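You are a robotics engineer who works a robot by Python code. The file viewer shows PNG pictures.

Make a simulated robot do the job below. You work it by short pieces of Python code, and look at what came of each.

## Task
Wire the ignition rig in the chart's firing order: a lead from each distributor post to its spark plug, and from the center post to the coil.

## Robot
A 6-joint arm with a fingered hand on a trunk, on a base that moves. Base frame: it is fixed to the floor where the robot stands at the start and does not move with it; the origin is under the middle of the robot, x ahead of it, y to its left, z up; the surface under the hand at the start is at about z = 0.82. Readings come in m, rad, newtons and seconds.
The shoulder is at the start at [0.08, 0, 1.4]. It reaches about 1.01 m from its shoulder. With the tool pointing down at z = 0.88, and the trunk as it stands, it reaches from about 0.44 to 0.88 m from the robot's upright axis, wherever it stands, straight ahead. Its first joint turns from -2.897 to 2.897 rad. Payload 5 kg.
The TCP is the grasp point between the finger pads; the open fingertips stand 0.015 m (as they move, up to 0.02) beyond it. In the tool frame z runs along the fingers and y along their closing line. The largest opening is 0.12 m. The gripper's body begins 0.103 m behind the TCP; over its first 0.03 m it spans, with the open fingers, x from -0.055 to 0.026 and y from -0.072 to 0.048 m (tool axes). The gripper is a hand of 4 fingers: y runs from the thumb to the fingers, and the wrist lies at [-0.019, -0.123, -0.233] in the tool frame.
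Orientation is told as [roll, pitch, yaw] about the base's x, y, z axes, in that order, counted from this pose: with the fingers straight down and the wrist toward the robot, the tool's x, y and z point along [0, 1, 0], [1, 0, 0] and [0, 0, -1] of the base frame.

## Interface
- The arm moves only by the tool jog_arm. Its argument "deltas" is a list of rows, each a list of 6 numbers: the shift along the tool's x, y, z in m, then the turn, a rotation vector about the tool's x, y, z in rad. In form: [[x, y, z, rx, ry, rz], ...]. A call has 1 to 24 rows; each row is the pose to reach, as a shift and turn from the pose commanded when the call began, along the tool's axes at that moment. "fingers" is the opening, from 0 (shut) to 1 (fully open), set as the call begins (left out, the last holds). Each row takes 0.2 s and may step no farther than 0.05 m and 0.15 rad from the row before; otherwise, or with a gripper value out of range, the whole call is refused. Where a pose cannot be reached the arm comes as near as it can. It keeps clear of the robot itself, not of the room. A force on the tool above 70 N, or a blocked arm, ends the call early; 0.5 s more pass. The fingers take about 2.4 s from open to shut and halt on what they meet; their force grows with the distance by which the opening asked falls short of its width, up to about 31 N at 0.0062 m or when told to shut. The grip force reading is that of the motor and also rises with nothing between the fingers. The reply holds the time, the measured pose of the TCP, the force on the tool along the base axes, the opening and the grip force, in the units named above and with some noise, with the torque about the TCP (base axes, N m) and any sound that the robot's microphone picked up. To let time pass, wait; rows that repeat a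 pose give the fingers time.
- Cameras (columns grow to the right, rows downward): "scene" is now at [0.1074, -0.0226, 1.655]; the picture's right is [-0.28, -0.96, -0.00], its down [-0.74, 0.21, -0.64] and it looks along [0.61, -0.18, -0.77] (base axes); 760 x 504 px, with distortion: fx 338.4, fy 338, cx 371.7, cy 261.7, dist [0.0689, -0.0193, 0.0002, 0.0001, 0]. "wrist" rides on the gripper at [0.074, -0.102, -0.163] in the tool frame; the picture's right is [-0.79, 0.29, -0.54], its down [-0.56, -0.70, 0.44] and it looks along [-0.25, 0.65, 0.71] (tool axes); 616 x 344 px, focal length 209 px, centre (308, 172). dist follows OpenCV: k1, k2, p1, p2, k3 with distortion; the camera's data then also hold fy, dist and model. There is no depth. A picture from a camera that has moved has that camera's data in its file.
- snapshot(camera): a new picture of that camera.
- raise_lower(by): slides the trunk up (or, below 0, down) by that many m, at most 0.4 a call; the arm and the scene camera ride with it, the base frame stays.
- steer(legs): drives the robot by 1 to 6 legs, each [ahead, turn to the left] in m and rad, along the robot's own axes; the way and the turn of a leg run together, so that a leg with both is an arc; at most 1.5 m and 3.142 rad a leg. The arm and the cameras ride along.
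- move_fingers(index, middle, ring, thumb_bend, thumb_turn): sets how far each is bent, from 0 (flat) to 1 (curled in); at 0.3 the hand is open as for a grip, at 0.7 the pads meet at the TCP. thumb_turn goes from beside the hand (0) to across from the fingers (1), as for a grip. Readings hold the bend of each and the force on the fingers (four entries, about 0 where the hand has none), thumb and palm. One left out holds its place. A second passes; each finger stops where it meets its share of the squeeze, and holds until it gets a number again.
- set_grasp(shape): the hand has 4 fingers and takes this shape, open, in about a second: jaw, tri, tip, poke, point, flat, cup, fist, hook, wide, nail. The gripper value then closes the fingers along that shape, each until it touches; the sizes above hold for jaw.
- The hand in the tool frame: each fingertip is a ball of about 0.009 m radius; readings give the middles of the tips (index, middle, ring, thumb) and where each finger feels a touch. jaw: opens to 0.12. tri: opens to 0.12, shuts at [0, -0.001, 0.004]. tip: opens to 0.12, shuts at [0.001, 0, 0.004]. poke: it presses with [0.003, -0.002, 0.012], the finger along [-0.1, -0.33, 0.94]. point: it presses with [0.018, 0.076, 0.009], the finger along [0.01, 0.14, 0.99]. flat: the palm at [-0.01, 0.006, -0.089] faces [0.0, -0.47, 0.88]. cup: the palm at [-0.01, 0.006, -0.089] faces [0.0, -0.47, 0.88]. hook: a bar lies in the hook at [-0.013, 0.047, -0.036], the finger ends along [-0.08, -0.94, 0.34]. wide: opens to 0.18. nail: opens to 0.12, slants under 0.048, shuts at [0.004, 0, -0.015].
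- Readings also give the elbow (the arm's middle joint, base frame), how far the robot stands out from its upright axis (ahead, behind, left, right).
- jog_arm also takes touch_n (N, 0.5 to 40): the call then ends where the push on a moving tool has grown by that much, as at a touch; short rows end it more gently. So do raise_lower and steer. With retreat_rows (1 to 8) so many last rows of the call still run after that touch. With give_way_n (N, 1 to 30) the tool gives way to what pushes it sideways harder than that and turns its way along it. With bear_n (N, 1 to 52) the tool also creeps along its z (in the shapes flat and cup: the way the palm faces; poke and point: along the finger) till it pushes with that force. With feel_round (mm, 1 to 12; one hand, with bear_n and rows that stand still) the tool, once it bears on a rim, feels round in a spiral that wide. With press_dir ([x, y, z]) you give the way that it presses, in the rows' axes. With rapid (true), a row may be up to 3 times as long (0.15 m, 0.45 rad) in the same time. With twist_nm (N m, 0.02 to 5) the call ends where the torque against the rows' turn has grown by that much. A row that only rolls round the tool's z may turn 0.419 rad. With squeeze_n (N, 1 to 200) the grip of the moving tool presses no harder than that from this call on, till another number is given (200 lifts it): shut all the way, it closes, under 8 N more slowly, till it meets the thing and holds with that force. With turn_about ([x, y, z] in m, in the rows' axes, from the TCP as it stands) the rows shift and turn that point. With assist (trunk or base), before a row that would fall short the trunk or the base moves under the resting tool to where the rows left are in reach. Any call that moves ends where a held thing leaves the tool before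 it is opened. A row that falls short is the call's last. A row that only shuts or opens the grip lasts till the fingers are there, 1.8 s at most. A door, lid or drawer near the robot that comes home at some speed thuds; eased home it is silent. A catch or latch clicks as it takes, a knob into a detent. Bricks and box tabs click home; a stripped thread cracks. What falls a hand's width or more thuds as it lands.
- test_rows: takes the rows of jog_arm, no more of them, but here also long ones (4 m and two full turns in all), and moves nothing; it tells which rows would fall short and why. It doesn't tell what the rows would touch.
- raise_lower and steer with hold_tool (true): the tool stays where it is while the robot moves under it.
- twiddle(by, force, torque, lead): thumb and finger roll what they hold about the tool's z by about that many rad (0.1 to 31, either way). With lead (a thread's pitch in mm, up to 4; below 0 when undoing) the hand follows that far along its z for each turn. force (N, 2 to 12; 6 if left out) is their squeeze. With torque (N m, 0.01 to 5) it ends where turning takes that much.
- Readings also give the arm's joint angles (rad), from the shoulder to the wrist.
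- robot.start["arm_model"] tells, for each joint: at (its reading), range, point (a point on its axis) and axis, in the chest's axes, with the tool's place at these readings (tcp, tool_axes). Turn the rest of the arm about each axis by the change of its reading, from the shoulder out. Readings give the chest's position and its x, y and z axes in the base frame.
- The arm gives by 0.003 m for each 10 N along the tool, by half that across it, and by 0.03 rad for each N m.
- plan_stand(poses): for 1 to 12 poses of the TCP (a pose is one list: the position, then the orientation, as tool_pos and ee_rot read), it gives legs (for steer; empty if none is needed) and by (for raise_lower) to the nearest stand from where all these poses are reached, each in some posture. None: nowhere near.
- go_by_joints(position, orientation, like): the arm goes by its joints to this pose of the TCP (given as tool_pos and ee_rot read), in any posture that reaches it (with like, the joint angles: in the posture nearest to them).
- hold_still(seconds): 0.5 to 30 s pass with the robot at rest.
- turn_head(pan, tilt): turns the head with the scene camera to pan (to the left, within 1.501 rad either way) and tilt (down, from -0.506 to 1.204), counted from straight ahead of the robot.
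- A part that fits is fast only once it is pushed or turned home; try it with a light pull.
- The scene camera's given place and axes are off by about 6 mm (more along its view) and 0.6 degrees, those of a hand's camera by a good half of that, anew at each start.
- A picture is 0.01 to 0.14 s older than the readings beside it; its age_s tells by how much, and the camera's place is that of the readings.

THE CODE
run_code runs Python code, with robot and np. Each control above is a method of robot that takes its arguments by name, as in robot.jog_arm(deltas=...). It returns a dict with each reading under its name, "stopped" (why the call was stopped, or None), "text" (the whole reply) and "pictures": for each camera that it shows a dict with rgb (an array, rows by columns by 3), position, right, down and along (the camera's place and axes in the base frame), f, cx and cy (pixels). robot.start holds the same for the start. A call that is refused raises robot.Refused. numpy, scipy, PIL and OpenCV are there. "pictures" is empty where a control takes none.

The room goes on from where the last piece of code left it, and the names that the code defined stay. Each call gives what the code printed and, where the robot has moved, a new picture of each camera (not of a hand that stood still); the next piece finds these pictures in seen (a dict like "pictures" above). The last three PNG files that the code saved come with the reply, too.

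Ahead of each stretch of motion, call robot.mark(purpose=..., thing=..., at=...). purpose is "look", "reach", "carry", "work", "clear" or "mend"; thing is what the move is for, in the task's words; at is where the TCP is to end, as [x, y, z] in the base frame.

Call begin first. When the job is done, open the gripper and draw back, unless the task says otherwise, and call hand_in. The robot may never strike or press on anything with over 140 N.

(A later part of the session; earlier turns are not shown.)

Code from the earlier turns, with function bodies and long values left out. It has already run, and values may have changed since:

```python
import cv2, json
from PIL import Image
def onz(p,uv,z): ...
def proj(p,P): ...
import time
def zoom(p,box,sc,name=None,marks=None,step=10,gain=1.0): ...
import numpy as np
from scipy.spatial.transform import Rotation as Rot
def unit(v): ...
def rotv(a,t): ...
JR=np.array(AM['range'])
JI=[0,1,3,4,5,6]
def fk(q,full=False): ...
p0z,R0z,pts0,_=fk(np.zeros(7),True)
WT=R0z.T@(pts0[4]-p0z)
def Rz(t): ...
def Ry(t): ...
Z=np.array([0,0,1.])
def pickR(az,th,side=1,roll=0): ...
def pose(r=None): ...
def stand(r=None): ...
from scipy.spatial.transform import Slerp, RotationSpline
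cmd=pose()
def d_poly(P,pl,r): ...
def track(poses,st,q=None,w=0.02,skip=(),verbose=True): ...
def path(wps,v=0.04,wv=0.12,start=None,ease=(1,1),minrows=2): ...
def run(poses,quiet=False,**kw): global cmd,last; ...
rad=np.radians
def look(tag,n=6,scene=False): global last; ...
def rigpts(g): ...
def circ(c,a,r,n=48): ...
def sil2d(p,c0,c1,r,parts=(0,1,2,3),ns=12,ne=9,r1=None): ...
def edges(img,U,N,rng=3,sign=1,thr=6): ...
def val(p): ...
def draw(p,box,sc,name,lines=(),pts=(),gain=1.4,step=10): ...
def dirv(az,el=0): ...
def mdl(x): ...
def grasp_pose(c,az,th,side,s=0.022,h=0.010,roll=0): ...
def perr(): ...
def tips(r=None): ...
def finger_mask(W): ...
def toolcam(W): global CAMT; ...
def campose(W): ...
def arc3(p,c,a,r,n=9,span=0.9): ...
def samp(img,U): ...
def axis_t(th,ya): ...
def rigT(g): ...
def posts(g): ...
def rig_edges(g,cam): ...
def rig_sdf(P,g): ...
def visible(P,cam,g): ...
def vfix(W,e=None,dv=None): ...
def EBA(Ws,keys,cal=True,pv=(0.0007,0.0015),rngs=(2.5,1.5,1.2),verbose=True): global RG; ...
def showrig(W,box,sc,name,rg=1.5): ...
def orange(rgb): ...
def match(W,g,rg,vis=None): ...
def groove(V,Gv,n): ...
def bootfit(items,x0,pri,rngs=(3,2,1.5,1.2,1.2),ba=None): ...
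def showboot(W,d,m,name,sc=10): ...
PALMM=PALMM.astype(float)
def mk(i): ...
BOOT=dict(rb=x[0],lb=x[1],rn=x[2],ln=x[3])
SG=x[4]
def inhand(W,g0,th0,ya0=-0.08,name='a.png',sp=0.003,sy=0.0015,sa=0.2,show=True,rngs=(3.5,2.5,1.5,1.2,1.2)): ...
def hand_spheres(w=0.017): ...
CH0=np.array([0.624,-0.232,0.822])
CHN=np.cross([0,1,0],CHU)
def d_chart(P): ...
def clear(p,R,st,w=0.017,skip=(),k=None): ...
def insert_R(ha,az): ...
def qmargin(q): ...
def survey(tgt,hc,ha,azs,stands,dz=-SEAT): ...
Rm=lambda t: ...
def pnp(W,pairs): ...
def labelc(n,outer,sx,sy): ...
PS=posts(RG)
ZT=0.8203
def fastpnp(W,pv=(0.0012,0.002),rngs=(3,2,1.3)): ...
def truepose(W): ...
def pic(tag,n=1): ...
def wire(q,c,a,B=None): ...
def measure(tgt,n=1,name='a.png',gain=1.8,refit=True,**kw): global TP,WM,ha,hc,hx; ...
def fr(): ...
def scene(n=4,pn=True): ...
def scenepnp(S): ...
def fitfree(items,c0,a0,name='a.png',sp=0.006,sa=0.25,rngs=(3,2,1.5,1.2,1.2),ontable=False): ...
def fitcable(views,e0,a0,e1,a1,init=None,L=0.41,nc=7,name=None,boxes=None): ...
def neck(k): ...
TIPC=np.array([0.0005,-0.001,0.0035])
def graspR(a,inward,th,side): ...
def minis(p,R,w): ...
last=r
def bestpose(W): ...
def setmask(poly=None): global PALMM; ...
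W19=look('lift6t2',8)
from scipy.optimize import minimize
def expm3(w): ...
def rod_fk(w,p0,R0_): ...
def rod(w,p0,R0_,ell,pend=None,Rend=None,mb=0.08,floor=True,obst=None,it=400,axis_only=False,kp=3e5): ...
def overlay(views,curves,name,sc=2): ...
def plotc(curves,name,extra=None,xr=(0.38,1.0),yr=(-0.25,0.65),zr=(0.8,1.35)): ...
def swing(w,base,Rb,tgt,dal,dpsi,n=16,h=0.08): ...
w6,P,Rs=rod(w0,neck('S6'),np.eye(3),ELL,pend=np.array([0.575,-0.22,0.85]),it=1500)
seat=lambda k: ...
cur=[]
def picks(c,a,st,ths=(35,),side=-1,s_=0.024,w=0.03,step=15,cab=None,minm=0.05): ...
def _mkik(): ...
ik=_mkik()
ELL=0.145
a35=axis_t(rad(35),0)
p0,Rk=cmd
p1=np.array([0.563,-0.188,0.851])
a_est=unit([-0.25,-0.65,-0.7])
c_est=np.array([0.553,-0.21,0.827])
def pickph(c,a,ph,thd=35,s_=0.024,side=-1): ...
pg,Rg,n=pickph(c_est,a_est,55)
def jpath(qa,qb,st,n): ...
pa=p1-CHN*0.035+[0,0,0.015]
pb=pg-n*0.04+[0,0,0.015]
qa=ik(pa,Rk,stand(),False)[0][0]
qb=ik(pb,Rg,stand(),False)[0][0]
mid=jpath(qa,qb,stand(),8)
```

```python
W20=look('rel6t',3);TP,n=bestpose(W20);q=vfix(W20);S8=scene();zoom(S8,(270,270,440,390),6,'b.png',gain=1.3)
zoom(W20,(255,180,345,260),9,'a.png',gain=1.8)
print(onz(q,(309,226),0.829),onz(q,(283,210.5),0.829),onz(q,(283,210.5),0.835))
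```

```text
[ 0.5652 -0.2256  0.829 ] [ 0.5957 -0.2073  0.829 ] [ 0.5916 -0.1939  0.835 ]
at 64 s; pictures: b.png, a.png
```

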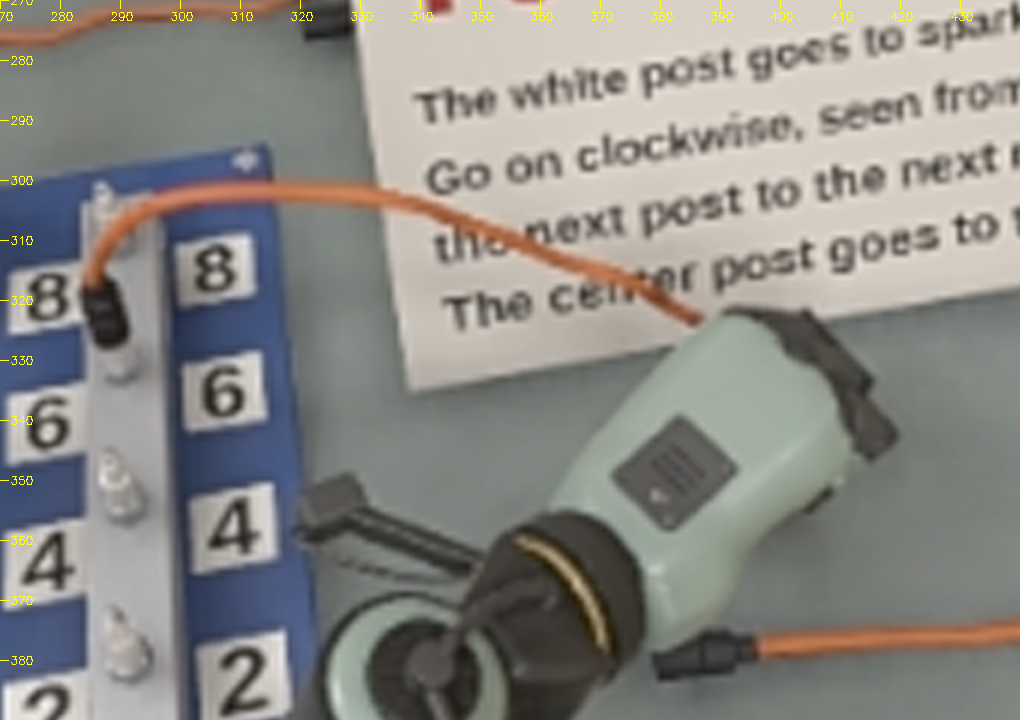

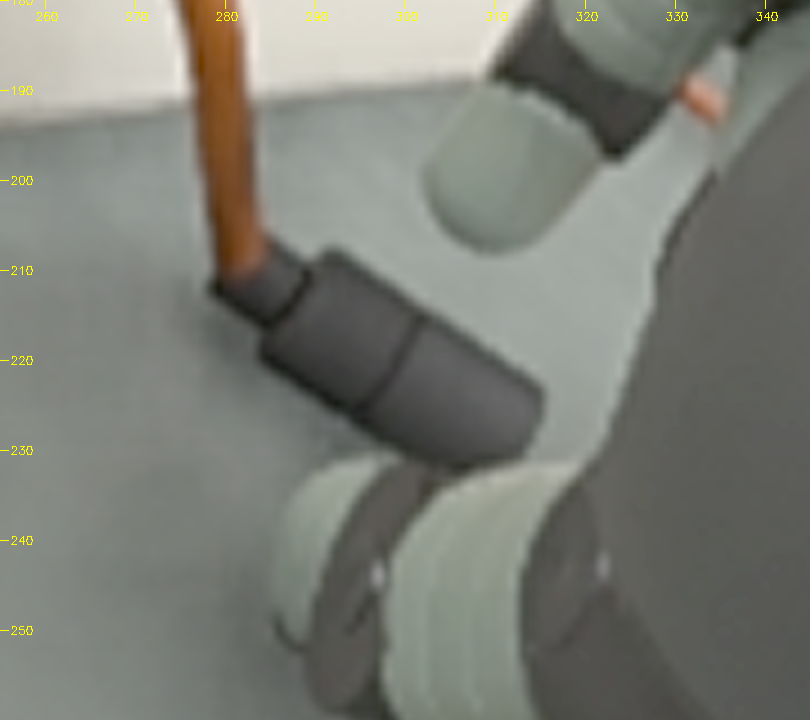

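```python
setmask([(285,240),(288,233),(298,229.5),(322,230),(340,290),(290,262)])
cb,ab=fitfree([W20],[0.562,-0.229,0.829],dirv(rad(-140),rad(-3)),sp=0.008,ontable=True,rngs=(4,3,2,1.5,1.2));setmask()
def orange(rgb):
    rgb=rgb.astype(float);return (rgb[...,0]>rgb[...,1]*1.4)&(rgb[...,1]>rgb[...,2]*(1.75 if rgb.shape[1]<700 else 1.35))&(rgb[...,0]>(90 if rgb.shape[1]<700 else 150))
e1=cb-ab*0.0423;ini=np.linspace(neck('S6'),e1,9)[1:-1]+np.outer([0.04,0.06,0.07,0.065,0.05,0.03,0.015],Z)+[0.02,0,0]
C6=fitcable([W20,S8],neck('S6'),-Z,e1,unit([-0.4,-0.8,-0.4]),init=ini,name='b.png');print(C6[::6],np.linalg.norm(np.diff(C6,axis=0),axis=1).sum())
for thd in(20,30,45): picks(cb,ab,stand(),ths=(thd,),side=1,cab=[C6],step=15,w=0.028) if False else None
for thd in(15,25,35,45):
    for ph in(-8,0,8):
        pg,Rg,n=pickph(cb,ab,ph,thd,side=1);S,N=hand_spheres(0.028);P=pg+S[:,:3]@Rg.T;dc=d_poly(P,C6,0.0035)-S[:,3]
        print(thd,ph,[round(float(qmargin(k[0])),2) for k in ik(pg,Rg,stand(),False)],clear(pg,Rg,stand(),0.028,skip=('table','foot'))[:2],N[dc.argmin()],round(dc.min(),3))
```

```text
boot mouth [ 0.563  -0.2222  0.8289] axis [-0.5708 -0.7976 -0.195 ] az -125.6 el -11.2 sd [0.2 0.4 8. ] [1.  0.5] n [31] rms 0.20
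[[ 0.6463  0.106   0.9314]
 [ 0.6412  0.0919  0.9687]
 [ 0.627   0.0692  1.0009]
 [ 0.6134  0.0352  1.0179]
 [ 0.6083 -0.0069  1.012 ]
 [ 0.6083 -0.0438  0.9897]
 [ 0.6055 -0.0769  0.9616]
 [ 0.6086 -0.1069  0.9304]
 [ 0.6102 -0.1345  0.8971]
 [ 0.6011 -0.1623  0.8609]] 0.42589313613376395
15 -8 [0.46, -0.11] [(0.0121, 'chart', 'index'), (0.1967, 'rig', 'cam')] ttip 0.015
15 0 [0.38, -0.05] [(0.0171, 'chart', 'index'), (0.1777, 'rig', 'cam')] ttip 0.015
15 8 [0.3, 0.05] [(0.0206, 'chart', 'itip'), (0.1552, 'rig', 'cam')] ttip 0.015
25 -8 [0.49, 0.05] [(0.0082, 'chart', 'index'), (0.165, 'rig', 'cam')] cam 0.014
25 0 [0.41, 0.14] [(0.0149, 'chart', 'index'), (0.1475, 'rig', 'cam')] ttip 0.015
25 8 [0.34, 0.25] [(0.0195, 'chart', 'index'), (0.1308, 'rig', 'cam')] ttip 0.015
35 -8 [0.51, 0.05] [(0.004, 'chart', 'index'), (0.1338, 'rig', 'cam')] cam 0.005
35 0 [0.45, 0.16] [(0.0103, 'chart', 'index'), (0.1174, 'rig', 'cam')] ttip 0.015
35 8 [0.38, 0.3] [(0.0169, 'chart', 'index'), (0.1022, 'rig', 'cam')] ttip 0.015
45 -8 [0.51, 0.05] [(-0.0004, 'chart', 'index'), (0.1052, 'rig', 'cam')] thumb -0.001
45 0 [0.49, 0.18] [(0.0055, 'chart', 'index'), (0.0913, 'rig', 'cam')] thumb -0.003
45 8 [0.44, 0.32] [(0.0116, 'chart', 'index'), (0.0797, 'rig', 'cam')] palm -0.003
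at 64 s; pictures: a.png, b.png
```

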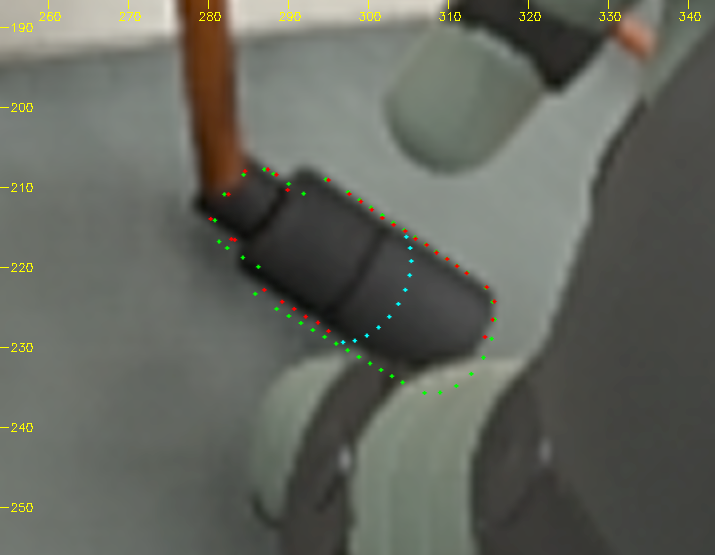

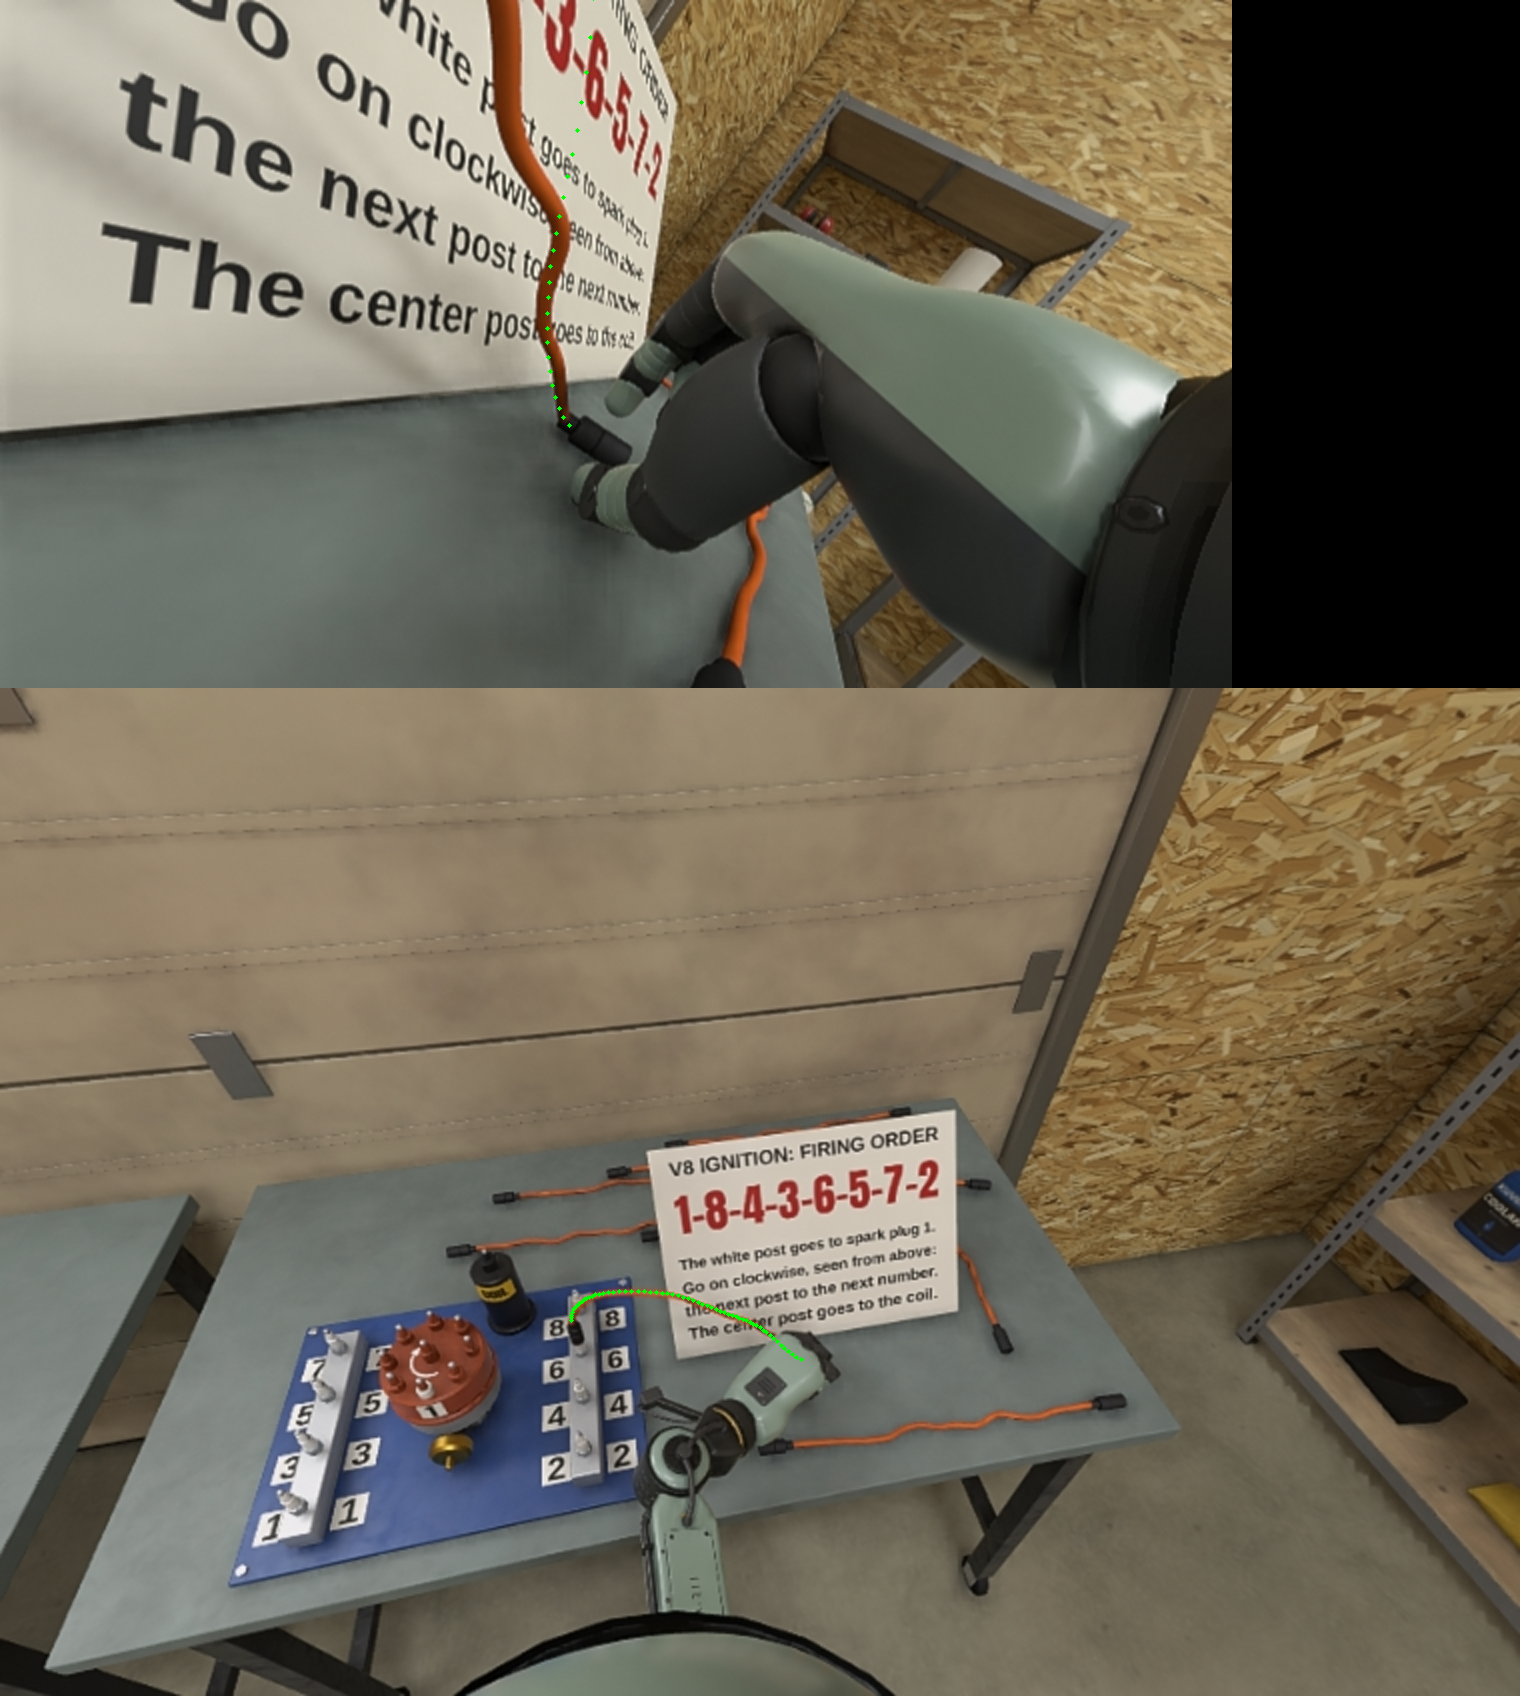

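```python
from scipy.spatial import ConvexHull
def hull_sd(U,G):
    h=ConvexHull(U);return (G@h.equations[:,:2].T+h.equations[:,2]).max(1)
def region_cost(W,q,c,a,G,dk,wt):
    U1=proj(q,np.r_[circ(c,a,BOOT['rb'],14),circ(c-a*BOOT['lb'],a,BOOT['rb'],14)]);U2=proj(q,np.r_[circ(c-a*BOOT['lb'],a,BOOT['rn'],10),circ(c-a*0.0423,a,BOOT['rn'],10)])
    sd=np.minimum(hull_sd(U1,G),hull_sd(U2,G));m=np.clip(0.5-sd/1.5,0,1)
    return (wt*(m-dk)**2).sum()
def darkmap(W,q,c,R=34,thr=None):
    u=proj(q,c).round().astype(int);H_,W_=W['rgb'].shape[:2];xs=np.arange(max(u[0]-R,0),min(u[0]+R,W_));ys=np.arange(max(u[1]-R,0),min(u[1]+R,H_));X,Y=np.meshgrid(xs,ys)
    rgb=W['rgb'][Y,X].astype(float);V=rgb.max(2);lo,hi=thr or (55,85)
    dk=np.clip((hi-V)/(hi-lo),0,1)*np.clip((12-(rgb[...,1]-rgb[...,2]))/5,0,1)*np.clip((25-(rgb[...,2]-rgb[...,0]))/8,0,1)
    wt=np.ones_like(V)
    if 'dist' not in W: wt*=1-PALMM[Y,X]
    wt*=1-0.9*cv2.dilate(orange(W['rgb'])[Y,X].astype(np.uint8),np.ones((2,2),np.uint8))
    return np.c_[X.ravel(),Y.ravel()].astype(float),dk.ravel(),wt.ravel()
def coarse(items,fn,x0,pri,ntry=12,thr=None,lam=1.0):
    x0=np.array(x0,float);pri=np.array(pri,float);c,a=fn(x0)[:2];DM=[darkmap(W,q,c-a*0.02,thr=thr) for W,q in items]
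    def f(z):
        c,a=fn(x0+z*pri)[:2];return sum(region_cost(W,q,c,a,*d) for (W,q),d in zip(items,DM))+lam*z@z
    rng=np.random.default_rng(0);Zs=[np.zeros(len(x0))]+[rng.normal(size=len(x0))*0.9 for i in range(ntry*8)];Zs.sort(key=f);best=None
    for z in Zs[:2]:
        o=minimize(f,z,method='BFGS',options=dict(maxiter=25,eps=0.02,gtol=0.5))
        if best is None or o.fun<best.fun: best=o
    return x0+best.x*pri
def fitfree(items,c0,a0,name='a.png',sp=0.006,sa=0.25,rngs=(2,1.5,1.2),mode='free',co=True,thr=None):
    a0=unit(a0);u=unit(np.cross(a0,Z));v=np.cross(a0,u)
    def fn(x):
        a=unit(a0+x[3]*u+x[4]*v)
        if mode=='flat': a=unit([a[0],a[1],0])
        c=x[:3]+a*0.02
        if mode!='free': c=c.copy();c[2]=ZS+BOOT['rb']*np.sqrt(1-a[2]**2)
        return c,a,BOOT,SG
    x0=np.r_[np.array(c0)-a0*0.02,0,0];pri=np.array([sp]*3+[sa]*2)
    if co: x0=coarse([(W,vfix(W)) for W in items],fn,x0,pri,thr=thr)
    its=[(W,vfix(W),fn) for W in items]
    x,sd,D,M,rm=bootfit(its,x0,pri,rngs);c,a,_,_=fn(x)
    if name: Image.fromarray(np.hstack([showboot(W,d,m,None,6)[:415,:535] for W,d,m in zip(items,D,M)])).save(name)
    print('boot mouth',c,'axis',a,'az %.1f el %.1f'%(np.degrees(np.arctan2(a[1],a[0])),np.degrees(np.arcsin(a[2]))),'sd',np.round(sd[:3]*1000,1),np.round(np.degrees(sd[3:]),1),'n',[int(d[1].sum()) for d in D],'rms %.2f'%rm)
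    return c,a
ZS=ZT
setmask([(283,240),(288,232),(298,229.5),(322,230),(340,290),(290,262)])
t0=time.time()
cb,ab=fitfree([W20],[0.562,-0.229,0.829],dirv(rad(-140),rad(0)),sp=0.008,mode='flat');print(time.time()-t0)
cb,ab=fitfree([W20],cb,ab,sp=0.004,mode='mouth',name='b.png');setmask()
```

```text
boot mouth [ 0.5602 -0.223   0.829 ] axis [-0.9185 -0.3954  0.    ] az -156.7 el 0.0 sd [0.1 0.2 8. ] [ 0.8 14.3] n [30] rms 0.11
2.082897663116455
boot mouth [ 0.5601 -0.2227  0.829 ] axis [-0.9176 -0.3975 -0.0042] az -156.6 el -0.2 sd [0.1 0.5 4. ] [1.  0.5] n [31] rms 0.13
at 64 s; pictures: a.png, b.png
```

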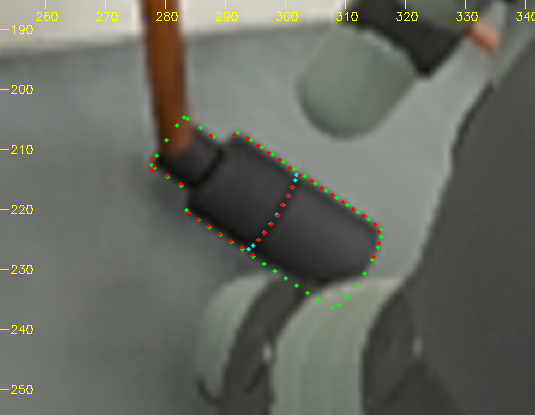

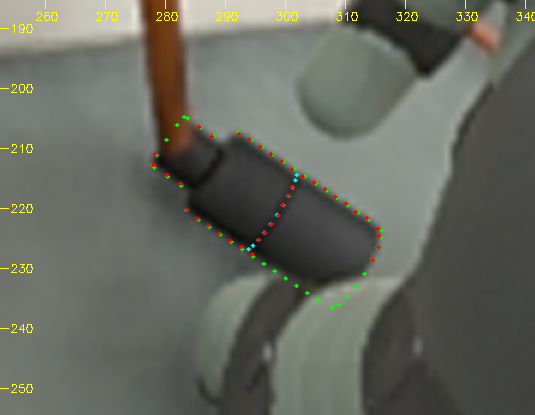

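```python
cb=np.array([0.5602,-0.223,0.829]);ab=dirv(rad(-156.7));azb=rad(-156.7)
CH0=CH0+[0.003,0,0]
for h in(1.4,1.48,1.55):
  for thd in(5,12,18):
    pg,Rg=grasp_pose(cb,azb,rad(thd),-1,s=0.024,h=0.0115);st=(0,0,0,h);S,N=hand_spheres(0.028);P=pg+S[:,:3]@Rg.T;dc=d_poly(P,C6,0.0035)-S[:,3]
    ks=ik(pg,Rg,st,False)
    print(h,thd,[round(float(qmargin(k[0])),2) for k in ks],[np.round(k[0][4:],2) for k in ks],clear(pg,Rg,st,0.028,skip=('table','foot'))[:1],N[dc.argmin()],round(dc.min(),3))
a12=axis_t(rad(15),0);survey('P4',TIPC+0.024*a12,a12,range(-120,-59,15),[(0,0,0,h) for h in(1.4,1.48,1.55)])
```

```text
1.4 5 [0.08, 0.07] [array([ 0.35, -1.92, -2.4 ]), array([-2.79,  1.92,  0.74])] [(0.0246, 'chart', 'ttip')] curl 0.003
1.4 12 [] [] [(0.0049, 'chart', 'wrist')] curl -0.0
1.4 18 [] [] [(-0.0179, 'chart', 'wrist')] curl -0.001
1.48 5 [] [] [(0.0246, 'chart', 'ttip')] curl 0.003
1.48 12 [] [] [(0.0049, 'chart', 'wrist')] curl -0.0
1.48 18 [] [] [(-0.0179, 'chart', 'wrist')] curl -0.001
1.55 5 [] [] [(0.0246, 'chart', 'ttip')] curl 0.003
1.55 12 [] [] [(0.0049, 'chart', 'wrist')] curl -0.0
1.55 18 [] [] [(-0.0179, 'chart', 'wrist')] curl -0.001
-120 ['-', '-', '-'] [(0.0009, 'rig', 'thumb'), (0.1127, 'board', 'cam'), (0.1194, 'table', 'cam')]
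-105 ['-', '-', '-'] [(0.0031, 'rig', 'thumb'), (0.1127, 'board', 'cam'), (0.1194, 'table', 'cam')]
-90 ['0.32/0.24', '-', '-'] [(0.0042, 'rig', 'ttip'), (0.1127, 'board', 'cam'), (0.1194, 'table', 'cam')]
-75 ['0.50/-0.07', '0.56/0.21', '-'] [(0.0024, 'rig', 'thumb'), (0.1127, 'board', 'cam'), (0.1194, 'table', 'cam')]
-60 ['0.67/-0.02', '0.67/-0.02', '0.74/0.26'] [(-0.003, 'rig', 'thumb'), (0.1127, 'board', 'cam'), (0.1194, 'table', 'cam')]
at 64 s; pictures: none, as the robot has not moved
```

```python
gp=cb-ab*0.023
def gpose(gp,az,thd,side,h=0.0115,roll=0):
    R=pickR(az,rad(thd),side,roll);return np.r_[gp[:2],ZT+h]-R@TIPC,R
pg,Rg=gpose(gp,rad(-147),18,1,roll=0)
sl=Slerp([0,1],Rot.from_matrix([cmd[1],Rg]))
pl=path([(cmd[0]+[0.003,-0.004,0.016],Rm(0.25)),(pg+[0,0,0.024],Rm(0.9)),(pg+[0,0,0.016],Rg)],v=0.02,wv=0.12)
t=track(pl,stand(),w=0.03)
print(min(float((d_poly(p+hand_spheres(0.03)[0][:,:3]@R.T,C6,0.0035)-hand_spheres(0.03)[0][:,3]).min()) for p,R in pl))
if t and t['margin']>0.03:
    robot.mark(purpose="reach",thing="free boot of the lead on plug 6",at=list(pg))
    r=run(pl);W21=pic('over6t');TP,n=bestpose(W21);print(TP[0]-cmd[0])
    setmask([(283,240),(288,232),(298,229.5),(322,230),(340,290),(290,262)])
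    cb,ab=fitfree([W21],cb,ab,sp=0.004,mode='flat');setmask()
```

```text
rows 8 joint margin 0.26 (2, 1) max dq 0.16 end q [ 0.17  0.28  0.    1.58 -0.66 -1.57  0.62] 
 clear [(0.0149, 'table', 'thumb', 0), (0.025, 'chart', 'index', 7), (0.029, 'foot', 'index', 7), (0.0743, 'rig', 'cam', 0), (0.0922, 'board', 'cam', 0), (0.5216, 'door', 'cam', 7)]
-0.019192995397245113
t 65.9 stop None pos [ 0.5852 -0.2139  0.8495] err [ 2.8  0.5 -1.8] [-0.003  0.006  0.003] F [-0.4, 0.6, 0.9] w 0.0299 gf 0.1
   {"joints allow a turn about the tool's z of": [1.396, -2.793]}
[ 0.0023 -0.0003 -0.0018]
boot mouth [ 0.5708 -0.2196  0.829 ] axis [-0.9161 -0.4009  0.    ] az -156.4 el 0.0 sd [0.5 0.2 4. ] [ 0.6 14.3] n [11] rms 0.06
at 66 s; pictures: scene, wrist, a.png
```

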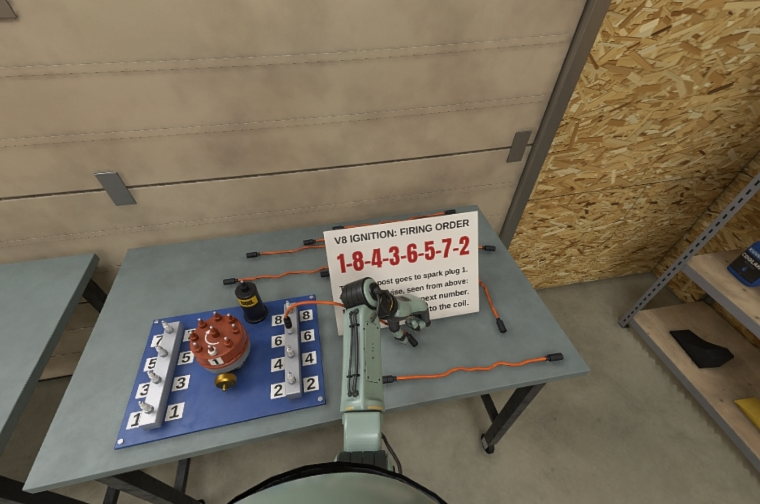

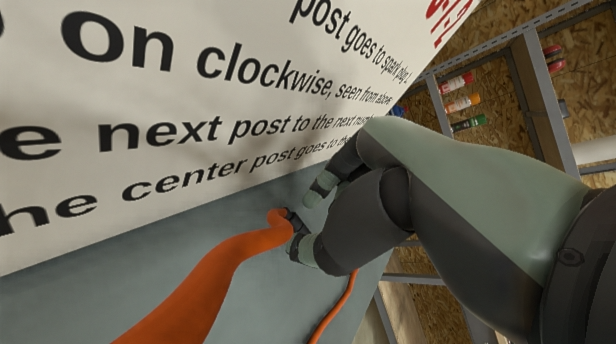

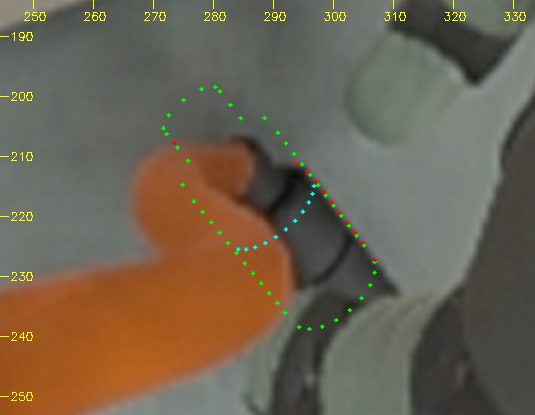

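```python
setmask([(283,240),(288,232),(298,229.5),(322,230),(340,290),(290,262)])
cb,ab=fitfree([W21],[0.5602,-0.223,0.829],dirv(rad(-156.7)),sp=0.002,sa=0.05,mode='flat',co=False,rngs=(2.5,1.5,1.2));setmask()
def descend(pg,Rg,off,touch=2.0):
    z0=(cmd[0]-(pg-off))[2];zs=[z for z in(0.010,0.006,0.003,0.001,-0.001,-0.003,-0.005) if z<z0-0.002]
    return run([(pg-off+[0,0,z],Rg) for z in zs],touch_n=touch)
if np.linalg.norm(cb[:2]-[0.5602,-0.223])<0.004:
    gp=cb-ab*0.023;pg,Rg=gpose(gp,rad(-149),18,1,roll=0)
    r=descend(pg,Rg,TP[0]-cmd[0]);fr();print(tips())
    W22=pic('at6t');zoom(W22,(265,180,345,255),8,'b.png',gain=1.8)
```

```text
boot mouth [ 0.5603 -0.224   0.829 ] axis [-0.9188 -0.3946  0.    ] az -156.8 el 0.0 sd [0.1 0.1 2. ] [0.7 2.9] n [13] rms 0.06
t 67.5 stop stopped in row 6: the force on the tool changed by as much as was asked; the commanded pose now lies on the row's line, as far along as the tool got pos [ 0.5814 -0.2155  0.837 ] err [0. 0. 0.] [0. 0. 0.] F [0.5, -0.6, 0.4] w 0.03 gf 0.1
   {'touch': [[0.0034, 0.0264, 0.0156], None, None, None], "joints allow a turn about the tool's z of": [1.396, -2.618], 'stopped in row 6': "the force on the tool changed by as much as was asked; the commanded pose now lies on the row's line, as far along as the tool got"}
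  fingers [0.4, 0.1, 0.0, 0.1, 0.1, 0.0] [0.0012, 0.0243, 0.0048] [0.0001, -0.0263, 0.0019] [[0.0034, 0.0264, 0.0156], None, None, None]
[[ 0.5937 -0.2365  0.8321]
 [ 0.5674 -0.1933  0.8351]]
at 68 s; pictures: scene, wrist, a.png, b.png
```

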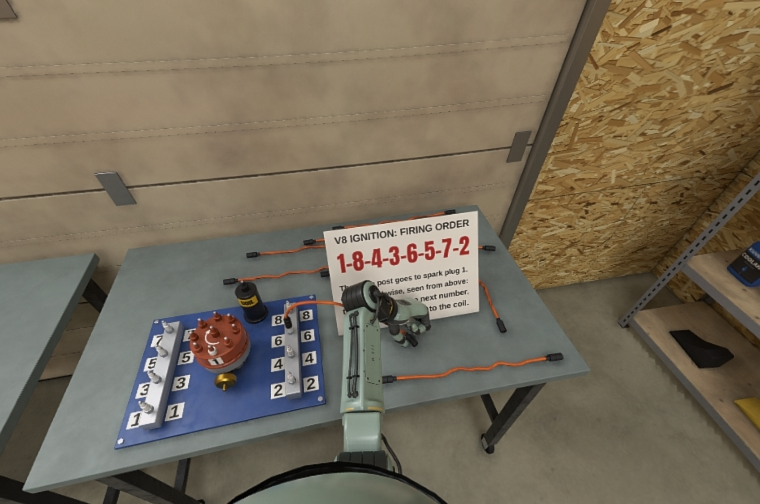

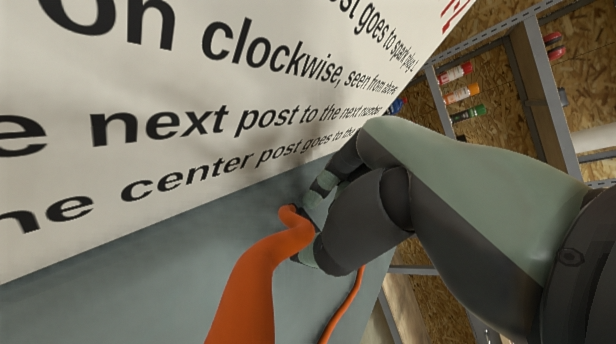

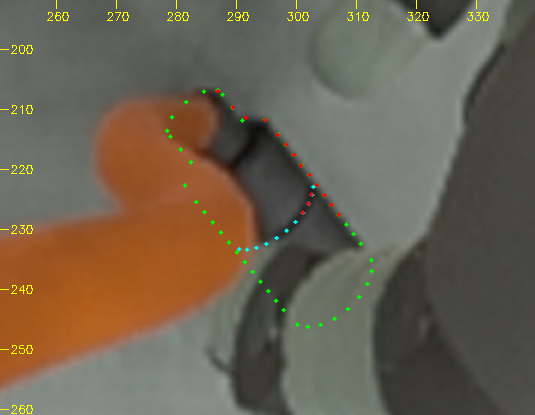

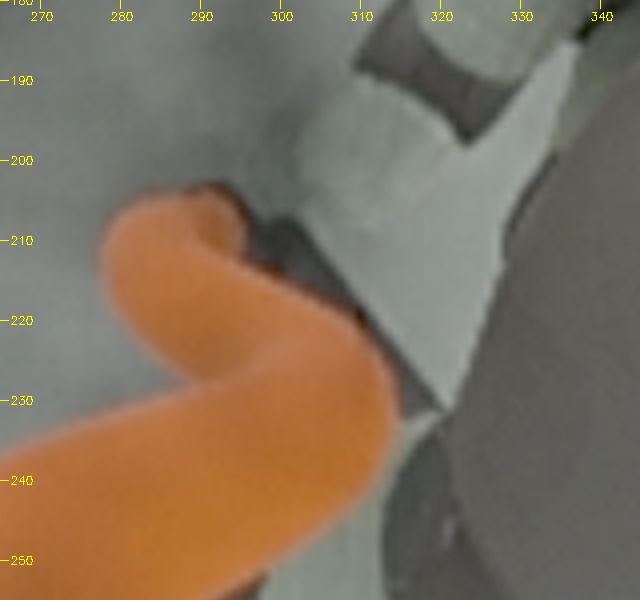

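```python
def downdir(): return list(map(float,cmd[1].T@(-Z)))
p0,Rk=cmd;piv=p0+Rk@np.array([0,0.02,0.004])
Q=min([rotv(ab,rad(x_)) for x_ in(2.5,-2.5)],key=lambda Q:-(Q@Rk[:,1])[2]);Rn=Q@Rk
r=run([(piv-Rn@np.array([0,0.02,0.004]),Rn)]*2,quiet=True)
r=run([cmd]*2,fingers=0.0,squeeze_n=12,bear_n=2,press_dir=downdir());fr();print(tips())
W23=pic('grip6t');zoom(W23,(265,180,345,255),8,'b.png',gain=1.8)
```

```text
t 70.2 stop None pos [ 0.5809 -0.215   0.8376] err [-0.4  0.4  1.5] [ 0.001  0.001 -0.001] F [-0.8, 0.3, 2.1] w 0.0134 gf 12.0
   {'mean force': [-0.14, 0.67, 1.84], 'touch': [[0.0031, 0.0042, 0.0067], None, None, [-0.0001, -0.0123, 0.0062]], "joints allow a turn about the tool's z of": [1.396, -2.793]}
  fingers [9.3, 0.0, 0.0, 0.1, 9.5, 0.1] [0.0023, 0.0114, 0.0032] [-0.0016, -0.0189, 0.0041] [[0.0031, 0.0042, 0.0067], None, None, [-0.0001, -0.0123, 0.0062]]
[[ 0.5879 -0.2243  0.8343]
 [ 0.5688 -0.2004  0.8334]]
at 70 s; pictures: scene, wrist, b.png
```

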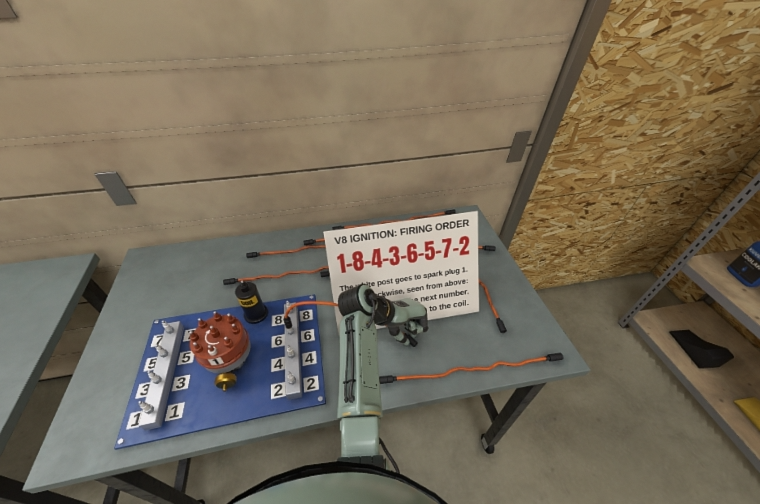

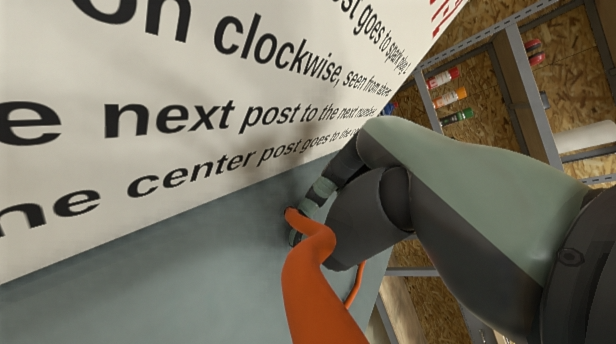

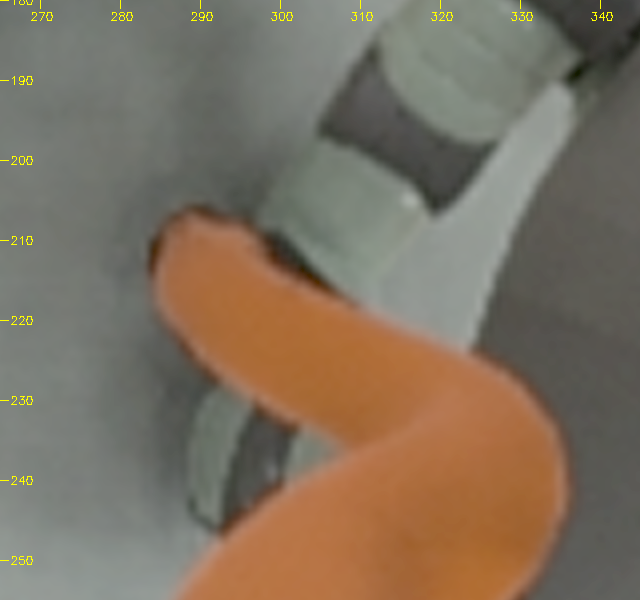

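```python
robot.mark(purpose="carry",thing="lead boot from plug 6 to the far distributor post",at=[0.656,0.262,1.01])
PV=np.array([0.0015,-0.004,0.0065]);p0,Rk=cmd;g0=p0+Rk@PV;g1=np.array([0.55,-0.2,g0[2]])
Ry1=Rz(rad(52))@Rk;Rt=Ry1@Ry(rad(-30));print(Rt[:,2],pickR(rad(-97),rad(48),1)[:,2])
if Rt[2,2]<-0.8: Rt=Ry1@Ry(rad(30))
wp=lambda g,R:(g-R@PV,R)
pl=path([wp((g0+g1)/2+[0,0,0.003],Rz(rad(26))@Rk),wp(g1,Ry1),wp(g1-[0,0,0.0003],Slerp([0,1],Rot.from_matrix([Ry1,Rt]))(0.5).as_matrix()),wp(g1-[0,0,0.0005],Rt)],v=0.02,wv=0.12)
t=track(pl,stand())
r=run(pl);fr();print(tips())
W24=pic('piv6t');zoom(W24,(270,190,335,250),10,'b.png',gain=2.2)
```

```text
[-0.0597 -0.7492 -0.6596] [-0.0906 -0.7376 -0.6691]
rows 14 joint margin 0.23 (11, 1) max dq 0.17 end q [ 0.06 -0.04  0.    1.74 -0.84 -1.03 -0.02] 
 clear [(0.0083, 'table', 'index', 13), (0.0214, 'chart', 'index', 0), (0.0244, 'foot', 'index', 0), (0.0484, 'board', 'cam', 13), (0.075, 'rig', 'cam', 13), (0.5274, 'door', 'cam', 0)]
t 73.4 stop None pos [ 0.5539 -0.1967  0.8376] err [-0.3 -0.1  3.2] [-0.002 -0.002  0.003] F [-1.0, -0.1, 6.1] w 0.0133 gf 12.0
   {'touch': [[0.0036, 0.0049, 0.0054], None, None, [0.0013, -0.0103, 0.0045]], "joints allow a turn about the tool's z of": [2.443, -2.443]}
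  fingers [9.6, 0.1, 0.1, 0.0, 10.5, 0.0] [0.0023, 0.0114, 0.0032] [-0.0019, -0.0166, 0.0023] [[0.0036, 0.0049, 0.0054], None, None, [0.0013, -0.0103, 0.0045]]
[[ 0.5653 -0.1989  0.8343]
 [ 0.5371 -0.1977  0.8367]]
at 73 s; pictures: scene, wrist, b.png
```

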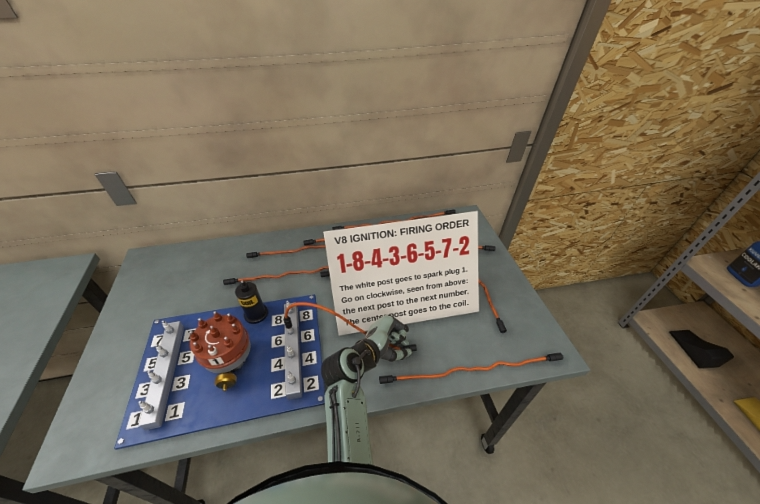

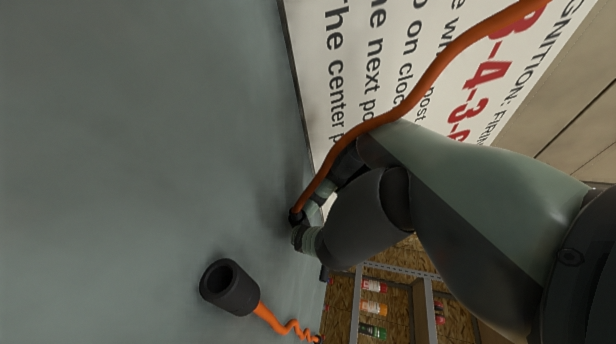

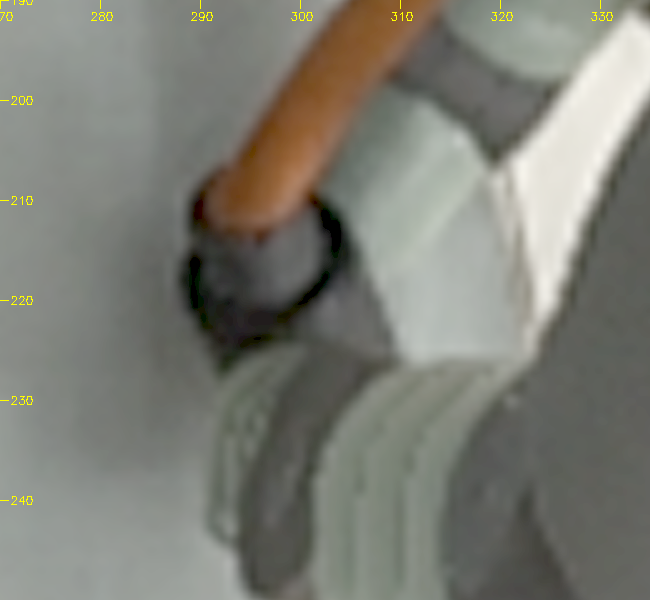

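```python
def boot2d(p,c,a,B=None,rear=True):
    B=B or BOOT
    u1,n1=sil2d(p,c,c-a*B['lb'],B['rb'],(0,1,2,3),ns=14,ne=11)
    u2,n2=sil2d(p,c-a*(B['lb']+0.001),c-a*(B['lb']+B['ln']),B['rn'],(0,1,3),ns=4,ne=9)
    return np.r_[u1,u2],np.r_[n1,n2]
def bootvalid(q,c,a,B,U):
    U1=proj(q,np.r_[circ(c,a,B['rb'],20),circ(c-a*B['lb'],a,B['rb'],20)]);U2=proj(q,np.r_[circ(c-a*B['lb'],a,B['rn'],14),circ(c-a*(B['lb']+B['ln']),a,B['rn'],14)])
    return np.r_[hull_sd(U2,U[:50])>0.8,hull_sd(U1,U[50:])>0.8]
def bootfit(items,x0,pri,rngs=(3,2,1.5,1.2,1.2),xs=None):
    x0=np.array(x0,float);x=x0.copy() if xs is None else np.array(xs,float);pri=np.array(pri,float)
    def mod(q,fn,x):
        c,a,B,sg=fn(x);U,N=boot2d(q,c,a,B);Gv=proj(q,arc3(q,c-a*sg,a,B['rb'],11,1.15))
        t=np.gradient(Gv,axis=0);n=np.c_[t[:,1],-t[:,0]];n/=np.linalg.norm(n,axis=1)[:,None];return U,N,Gv,n
    pre=[(val(W),W['rgb'].astype(float),cv2.dilate(orange(W['rgb']).astype(np.uint8),np.ones((2,2),np.uint8)).astype(float)) for W,q,fn in items]
    for rg in rngs:
        D=[]
        for (W,q,fn),(V,rgb,org) in zip(items,pre):
            U,N,Gv,n=mod(q,fn,x);e,ok=edges(V,U,N,rg,1,7);c,a,B,_=fn(x);ok&=bootvalid(q,c,a,B,U)
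            def dark(P): return (samp(V,P)<85)&(np.abs(samp(rgb[...,1],P)-samp(rgb[...,2],P))<10)
            wd=np.linalg.norm(U[0]-U[14]);ok&=dark(e-1.6*N)&dark(e-min(3,wd*0.3)*N)&(samp(V,e+1.5*N)>samp(V,e-1.5*N)+15)
            side_on=abs(unit(c-q['position'])@a)<0.7
            if not side_on: ok&=samp(org,e+1.0*N)<0.3
            if 'dist' not in W: ok&=samp(PALMM,e+1.0*N)<0.3
            eg,okg=groove(V,Gv,n);okg&=(wd>11)&(rg<2.5)&(samp(PALMM,eg)<0.3)&side_on;D.append((e,ok,N,eg,okg,n))
        def res(x):
            r=[]
            for (W,q,fn),(e,ok,N,eg,okg,n) in zip(items,D):
                U2,_,G2,_=mod(q,fn,x);r+=[(((U2-e)*N).sum(1)/0.3)[ok],(((G2-eg)*n).sum(1)/0.3)[okg]]
            return np.concatenate(r)
        for it in range(3):
            r=res(x);J=np.array([(res(x+np.eye(len(x))[k]*pri[k]*1e-3)-r)/(pri[k]*1e-3) for k in range(len(x))]).T
            w=1/(1+(r/(1.2*rg))**2);H=J.T@(J*w[:,None])+np.diag(1/pri**2);x=x-np.linalg.solve(H,J.T@(w*r)+(x-x0)/pri**2)
    return x,np.sqrt(np.diag(np.linalg.inv(H))),D,[mod(q,fn,x) for W,q,fn in items],(np.sqrt(np.median(r**2))*.3 if len(r) else 9)
def thumbmask(W):
    """mask of the thumb: its pale green parts and all below them"""
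    rgb=cv2.GaussianBlur(W['rgb'].astype(np.float32),(3,3),0.7);g=(rgb[...,1]-(rgb[...,0]+rgb[...,2])/2>4.5)&(rgb[...,1]>rgb[...,2]+3)
    return g
def inhand(W,g0,th0,ya0=0.0,name='a.png',sp=0.0015,sy=0.001,sa=0.2,sw=0.07,show=True,rngs=(2,1.5,1.2),co=True,s0=0.02,thr=None,sc=8):
    q=toolcam(W)
    def fn(x): a=axis_t(x[3],x[4]);return x[:3]+a*s0,a,BOOT,SG
    x0=np.r_[g0,th0,ya0];pri=[sp,sy,sp,sa,sw]
    xs=coarse([(W,q)],fn,x0,pri,ntry=4,thr=thr,lam=2.0) if co else None
    x,sd,D,M,rm=bootfit([(W,q,fn)],x0,pri,rngs,xs)
    c,a,_,_=fn(x)
    if name:
        u=M[0][0].mean(0);draw(W,(u[0]-32,u[1]-28,u[0]+32,u[1]+28),sc*1.4,name,lines=[(L,(0,200,255)) for L in wire(q,c,a)],pts=[(D[0][0][D[0][1]],(255,0,0)),(D[0][3][D[0][4]],(255,0,0))],gain=2.0)
    if show: print('inhand pt',np.round(x[:3]*1000,1),'th %.1f yaw %.1f'%tuple(np.degrees(x[3:])),'sd',np.round(sd[:3]*1000,2),np.round(np.degrees(sd[3:]),1),'mouth',np.round(c*1000,1),'n',D[0][1].sum(),D[0][4].sum(),'rms %.2f'%rm)
    return c,a,x
THUMB_TIP=[(290,233),(292,227),(297,223.5),(303,223),(310,224.5),(322,224),(340,290),(290,250)]
setmask(THUMB_TIP);R_=pose()[1];an=R_.T@dirv(rad(-97));print('nominal',np.degrees(np.arctan2(an[2],an[0])),'axis height pt',R_.T@(np.r_[(pose()[0]+R_@PV)[:2],0.829]-pose()[0]))
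hc,ha,hx=inhand(W24,[0.004,-0.003,0.0075],rad(132),0,s0=0.023)
hc2,ha2,hx2=inhand(W19,[0.003,-0.002,0.006],rad(140),0,s0=0.027,name='b.png')
```

```text
nominal 131.25790913556503 axis height pt [ 0.0038 -0.0041  0.0085]
inhand pt [ 7.6 -3.4  9.2] th 110.5 yaw 5.1 sd [0.46 0.86 1.25] [2.1 2.7] mouth [-0.5 -1.4 30.6] n 9 0 rms 0.55
inhand pt [ 4.2 -2.5  6.8] th 121.6 yaw 4.1 sd [0.44 0.68 1.03] [1.4 1.7] mouth [-9.9 -0.6 29.7] n 18 0 rms 0.46
at 73 s; pictures: a.png, b.png
```

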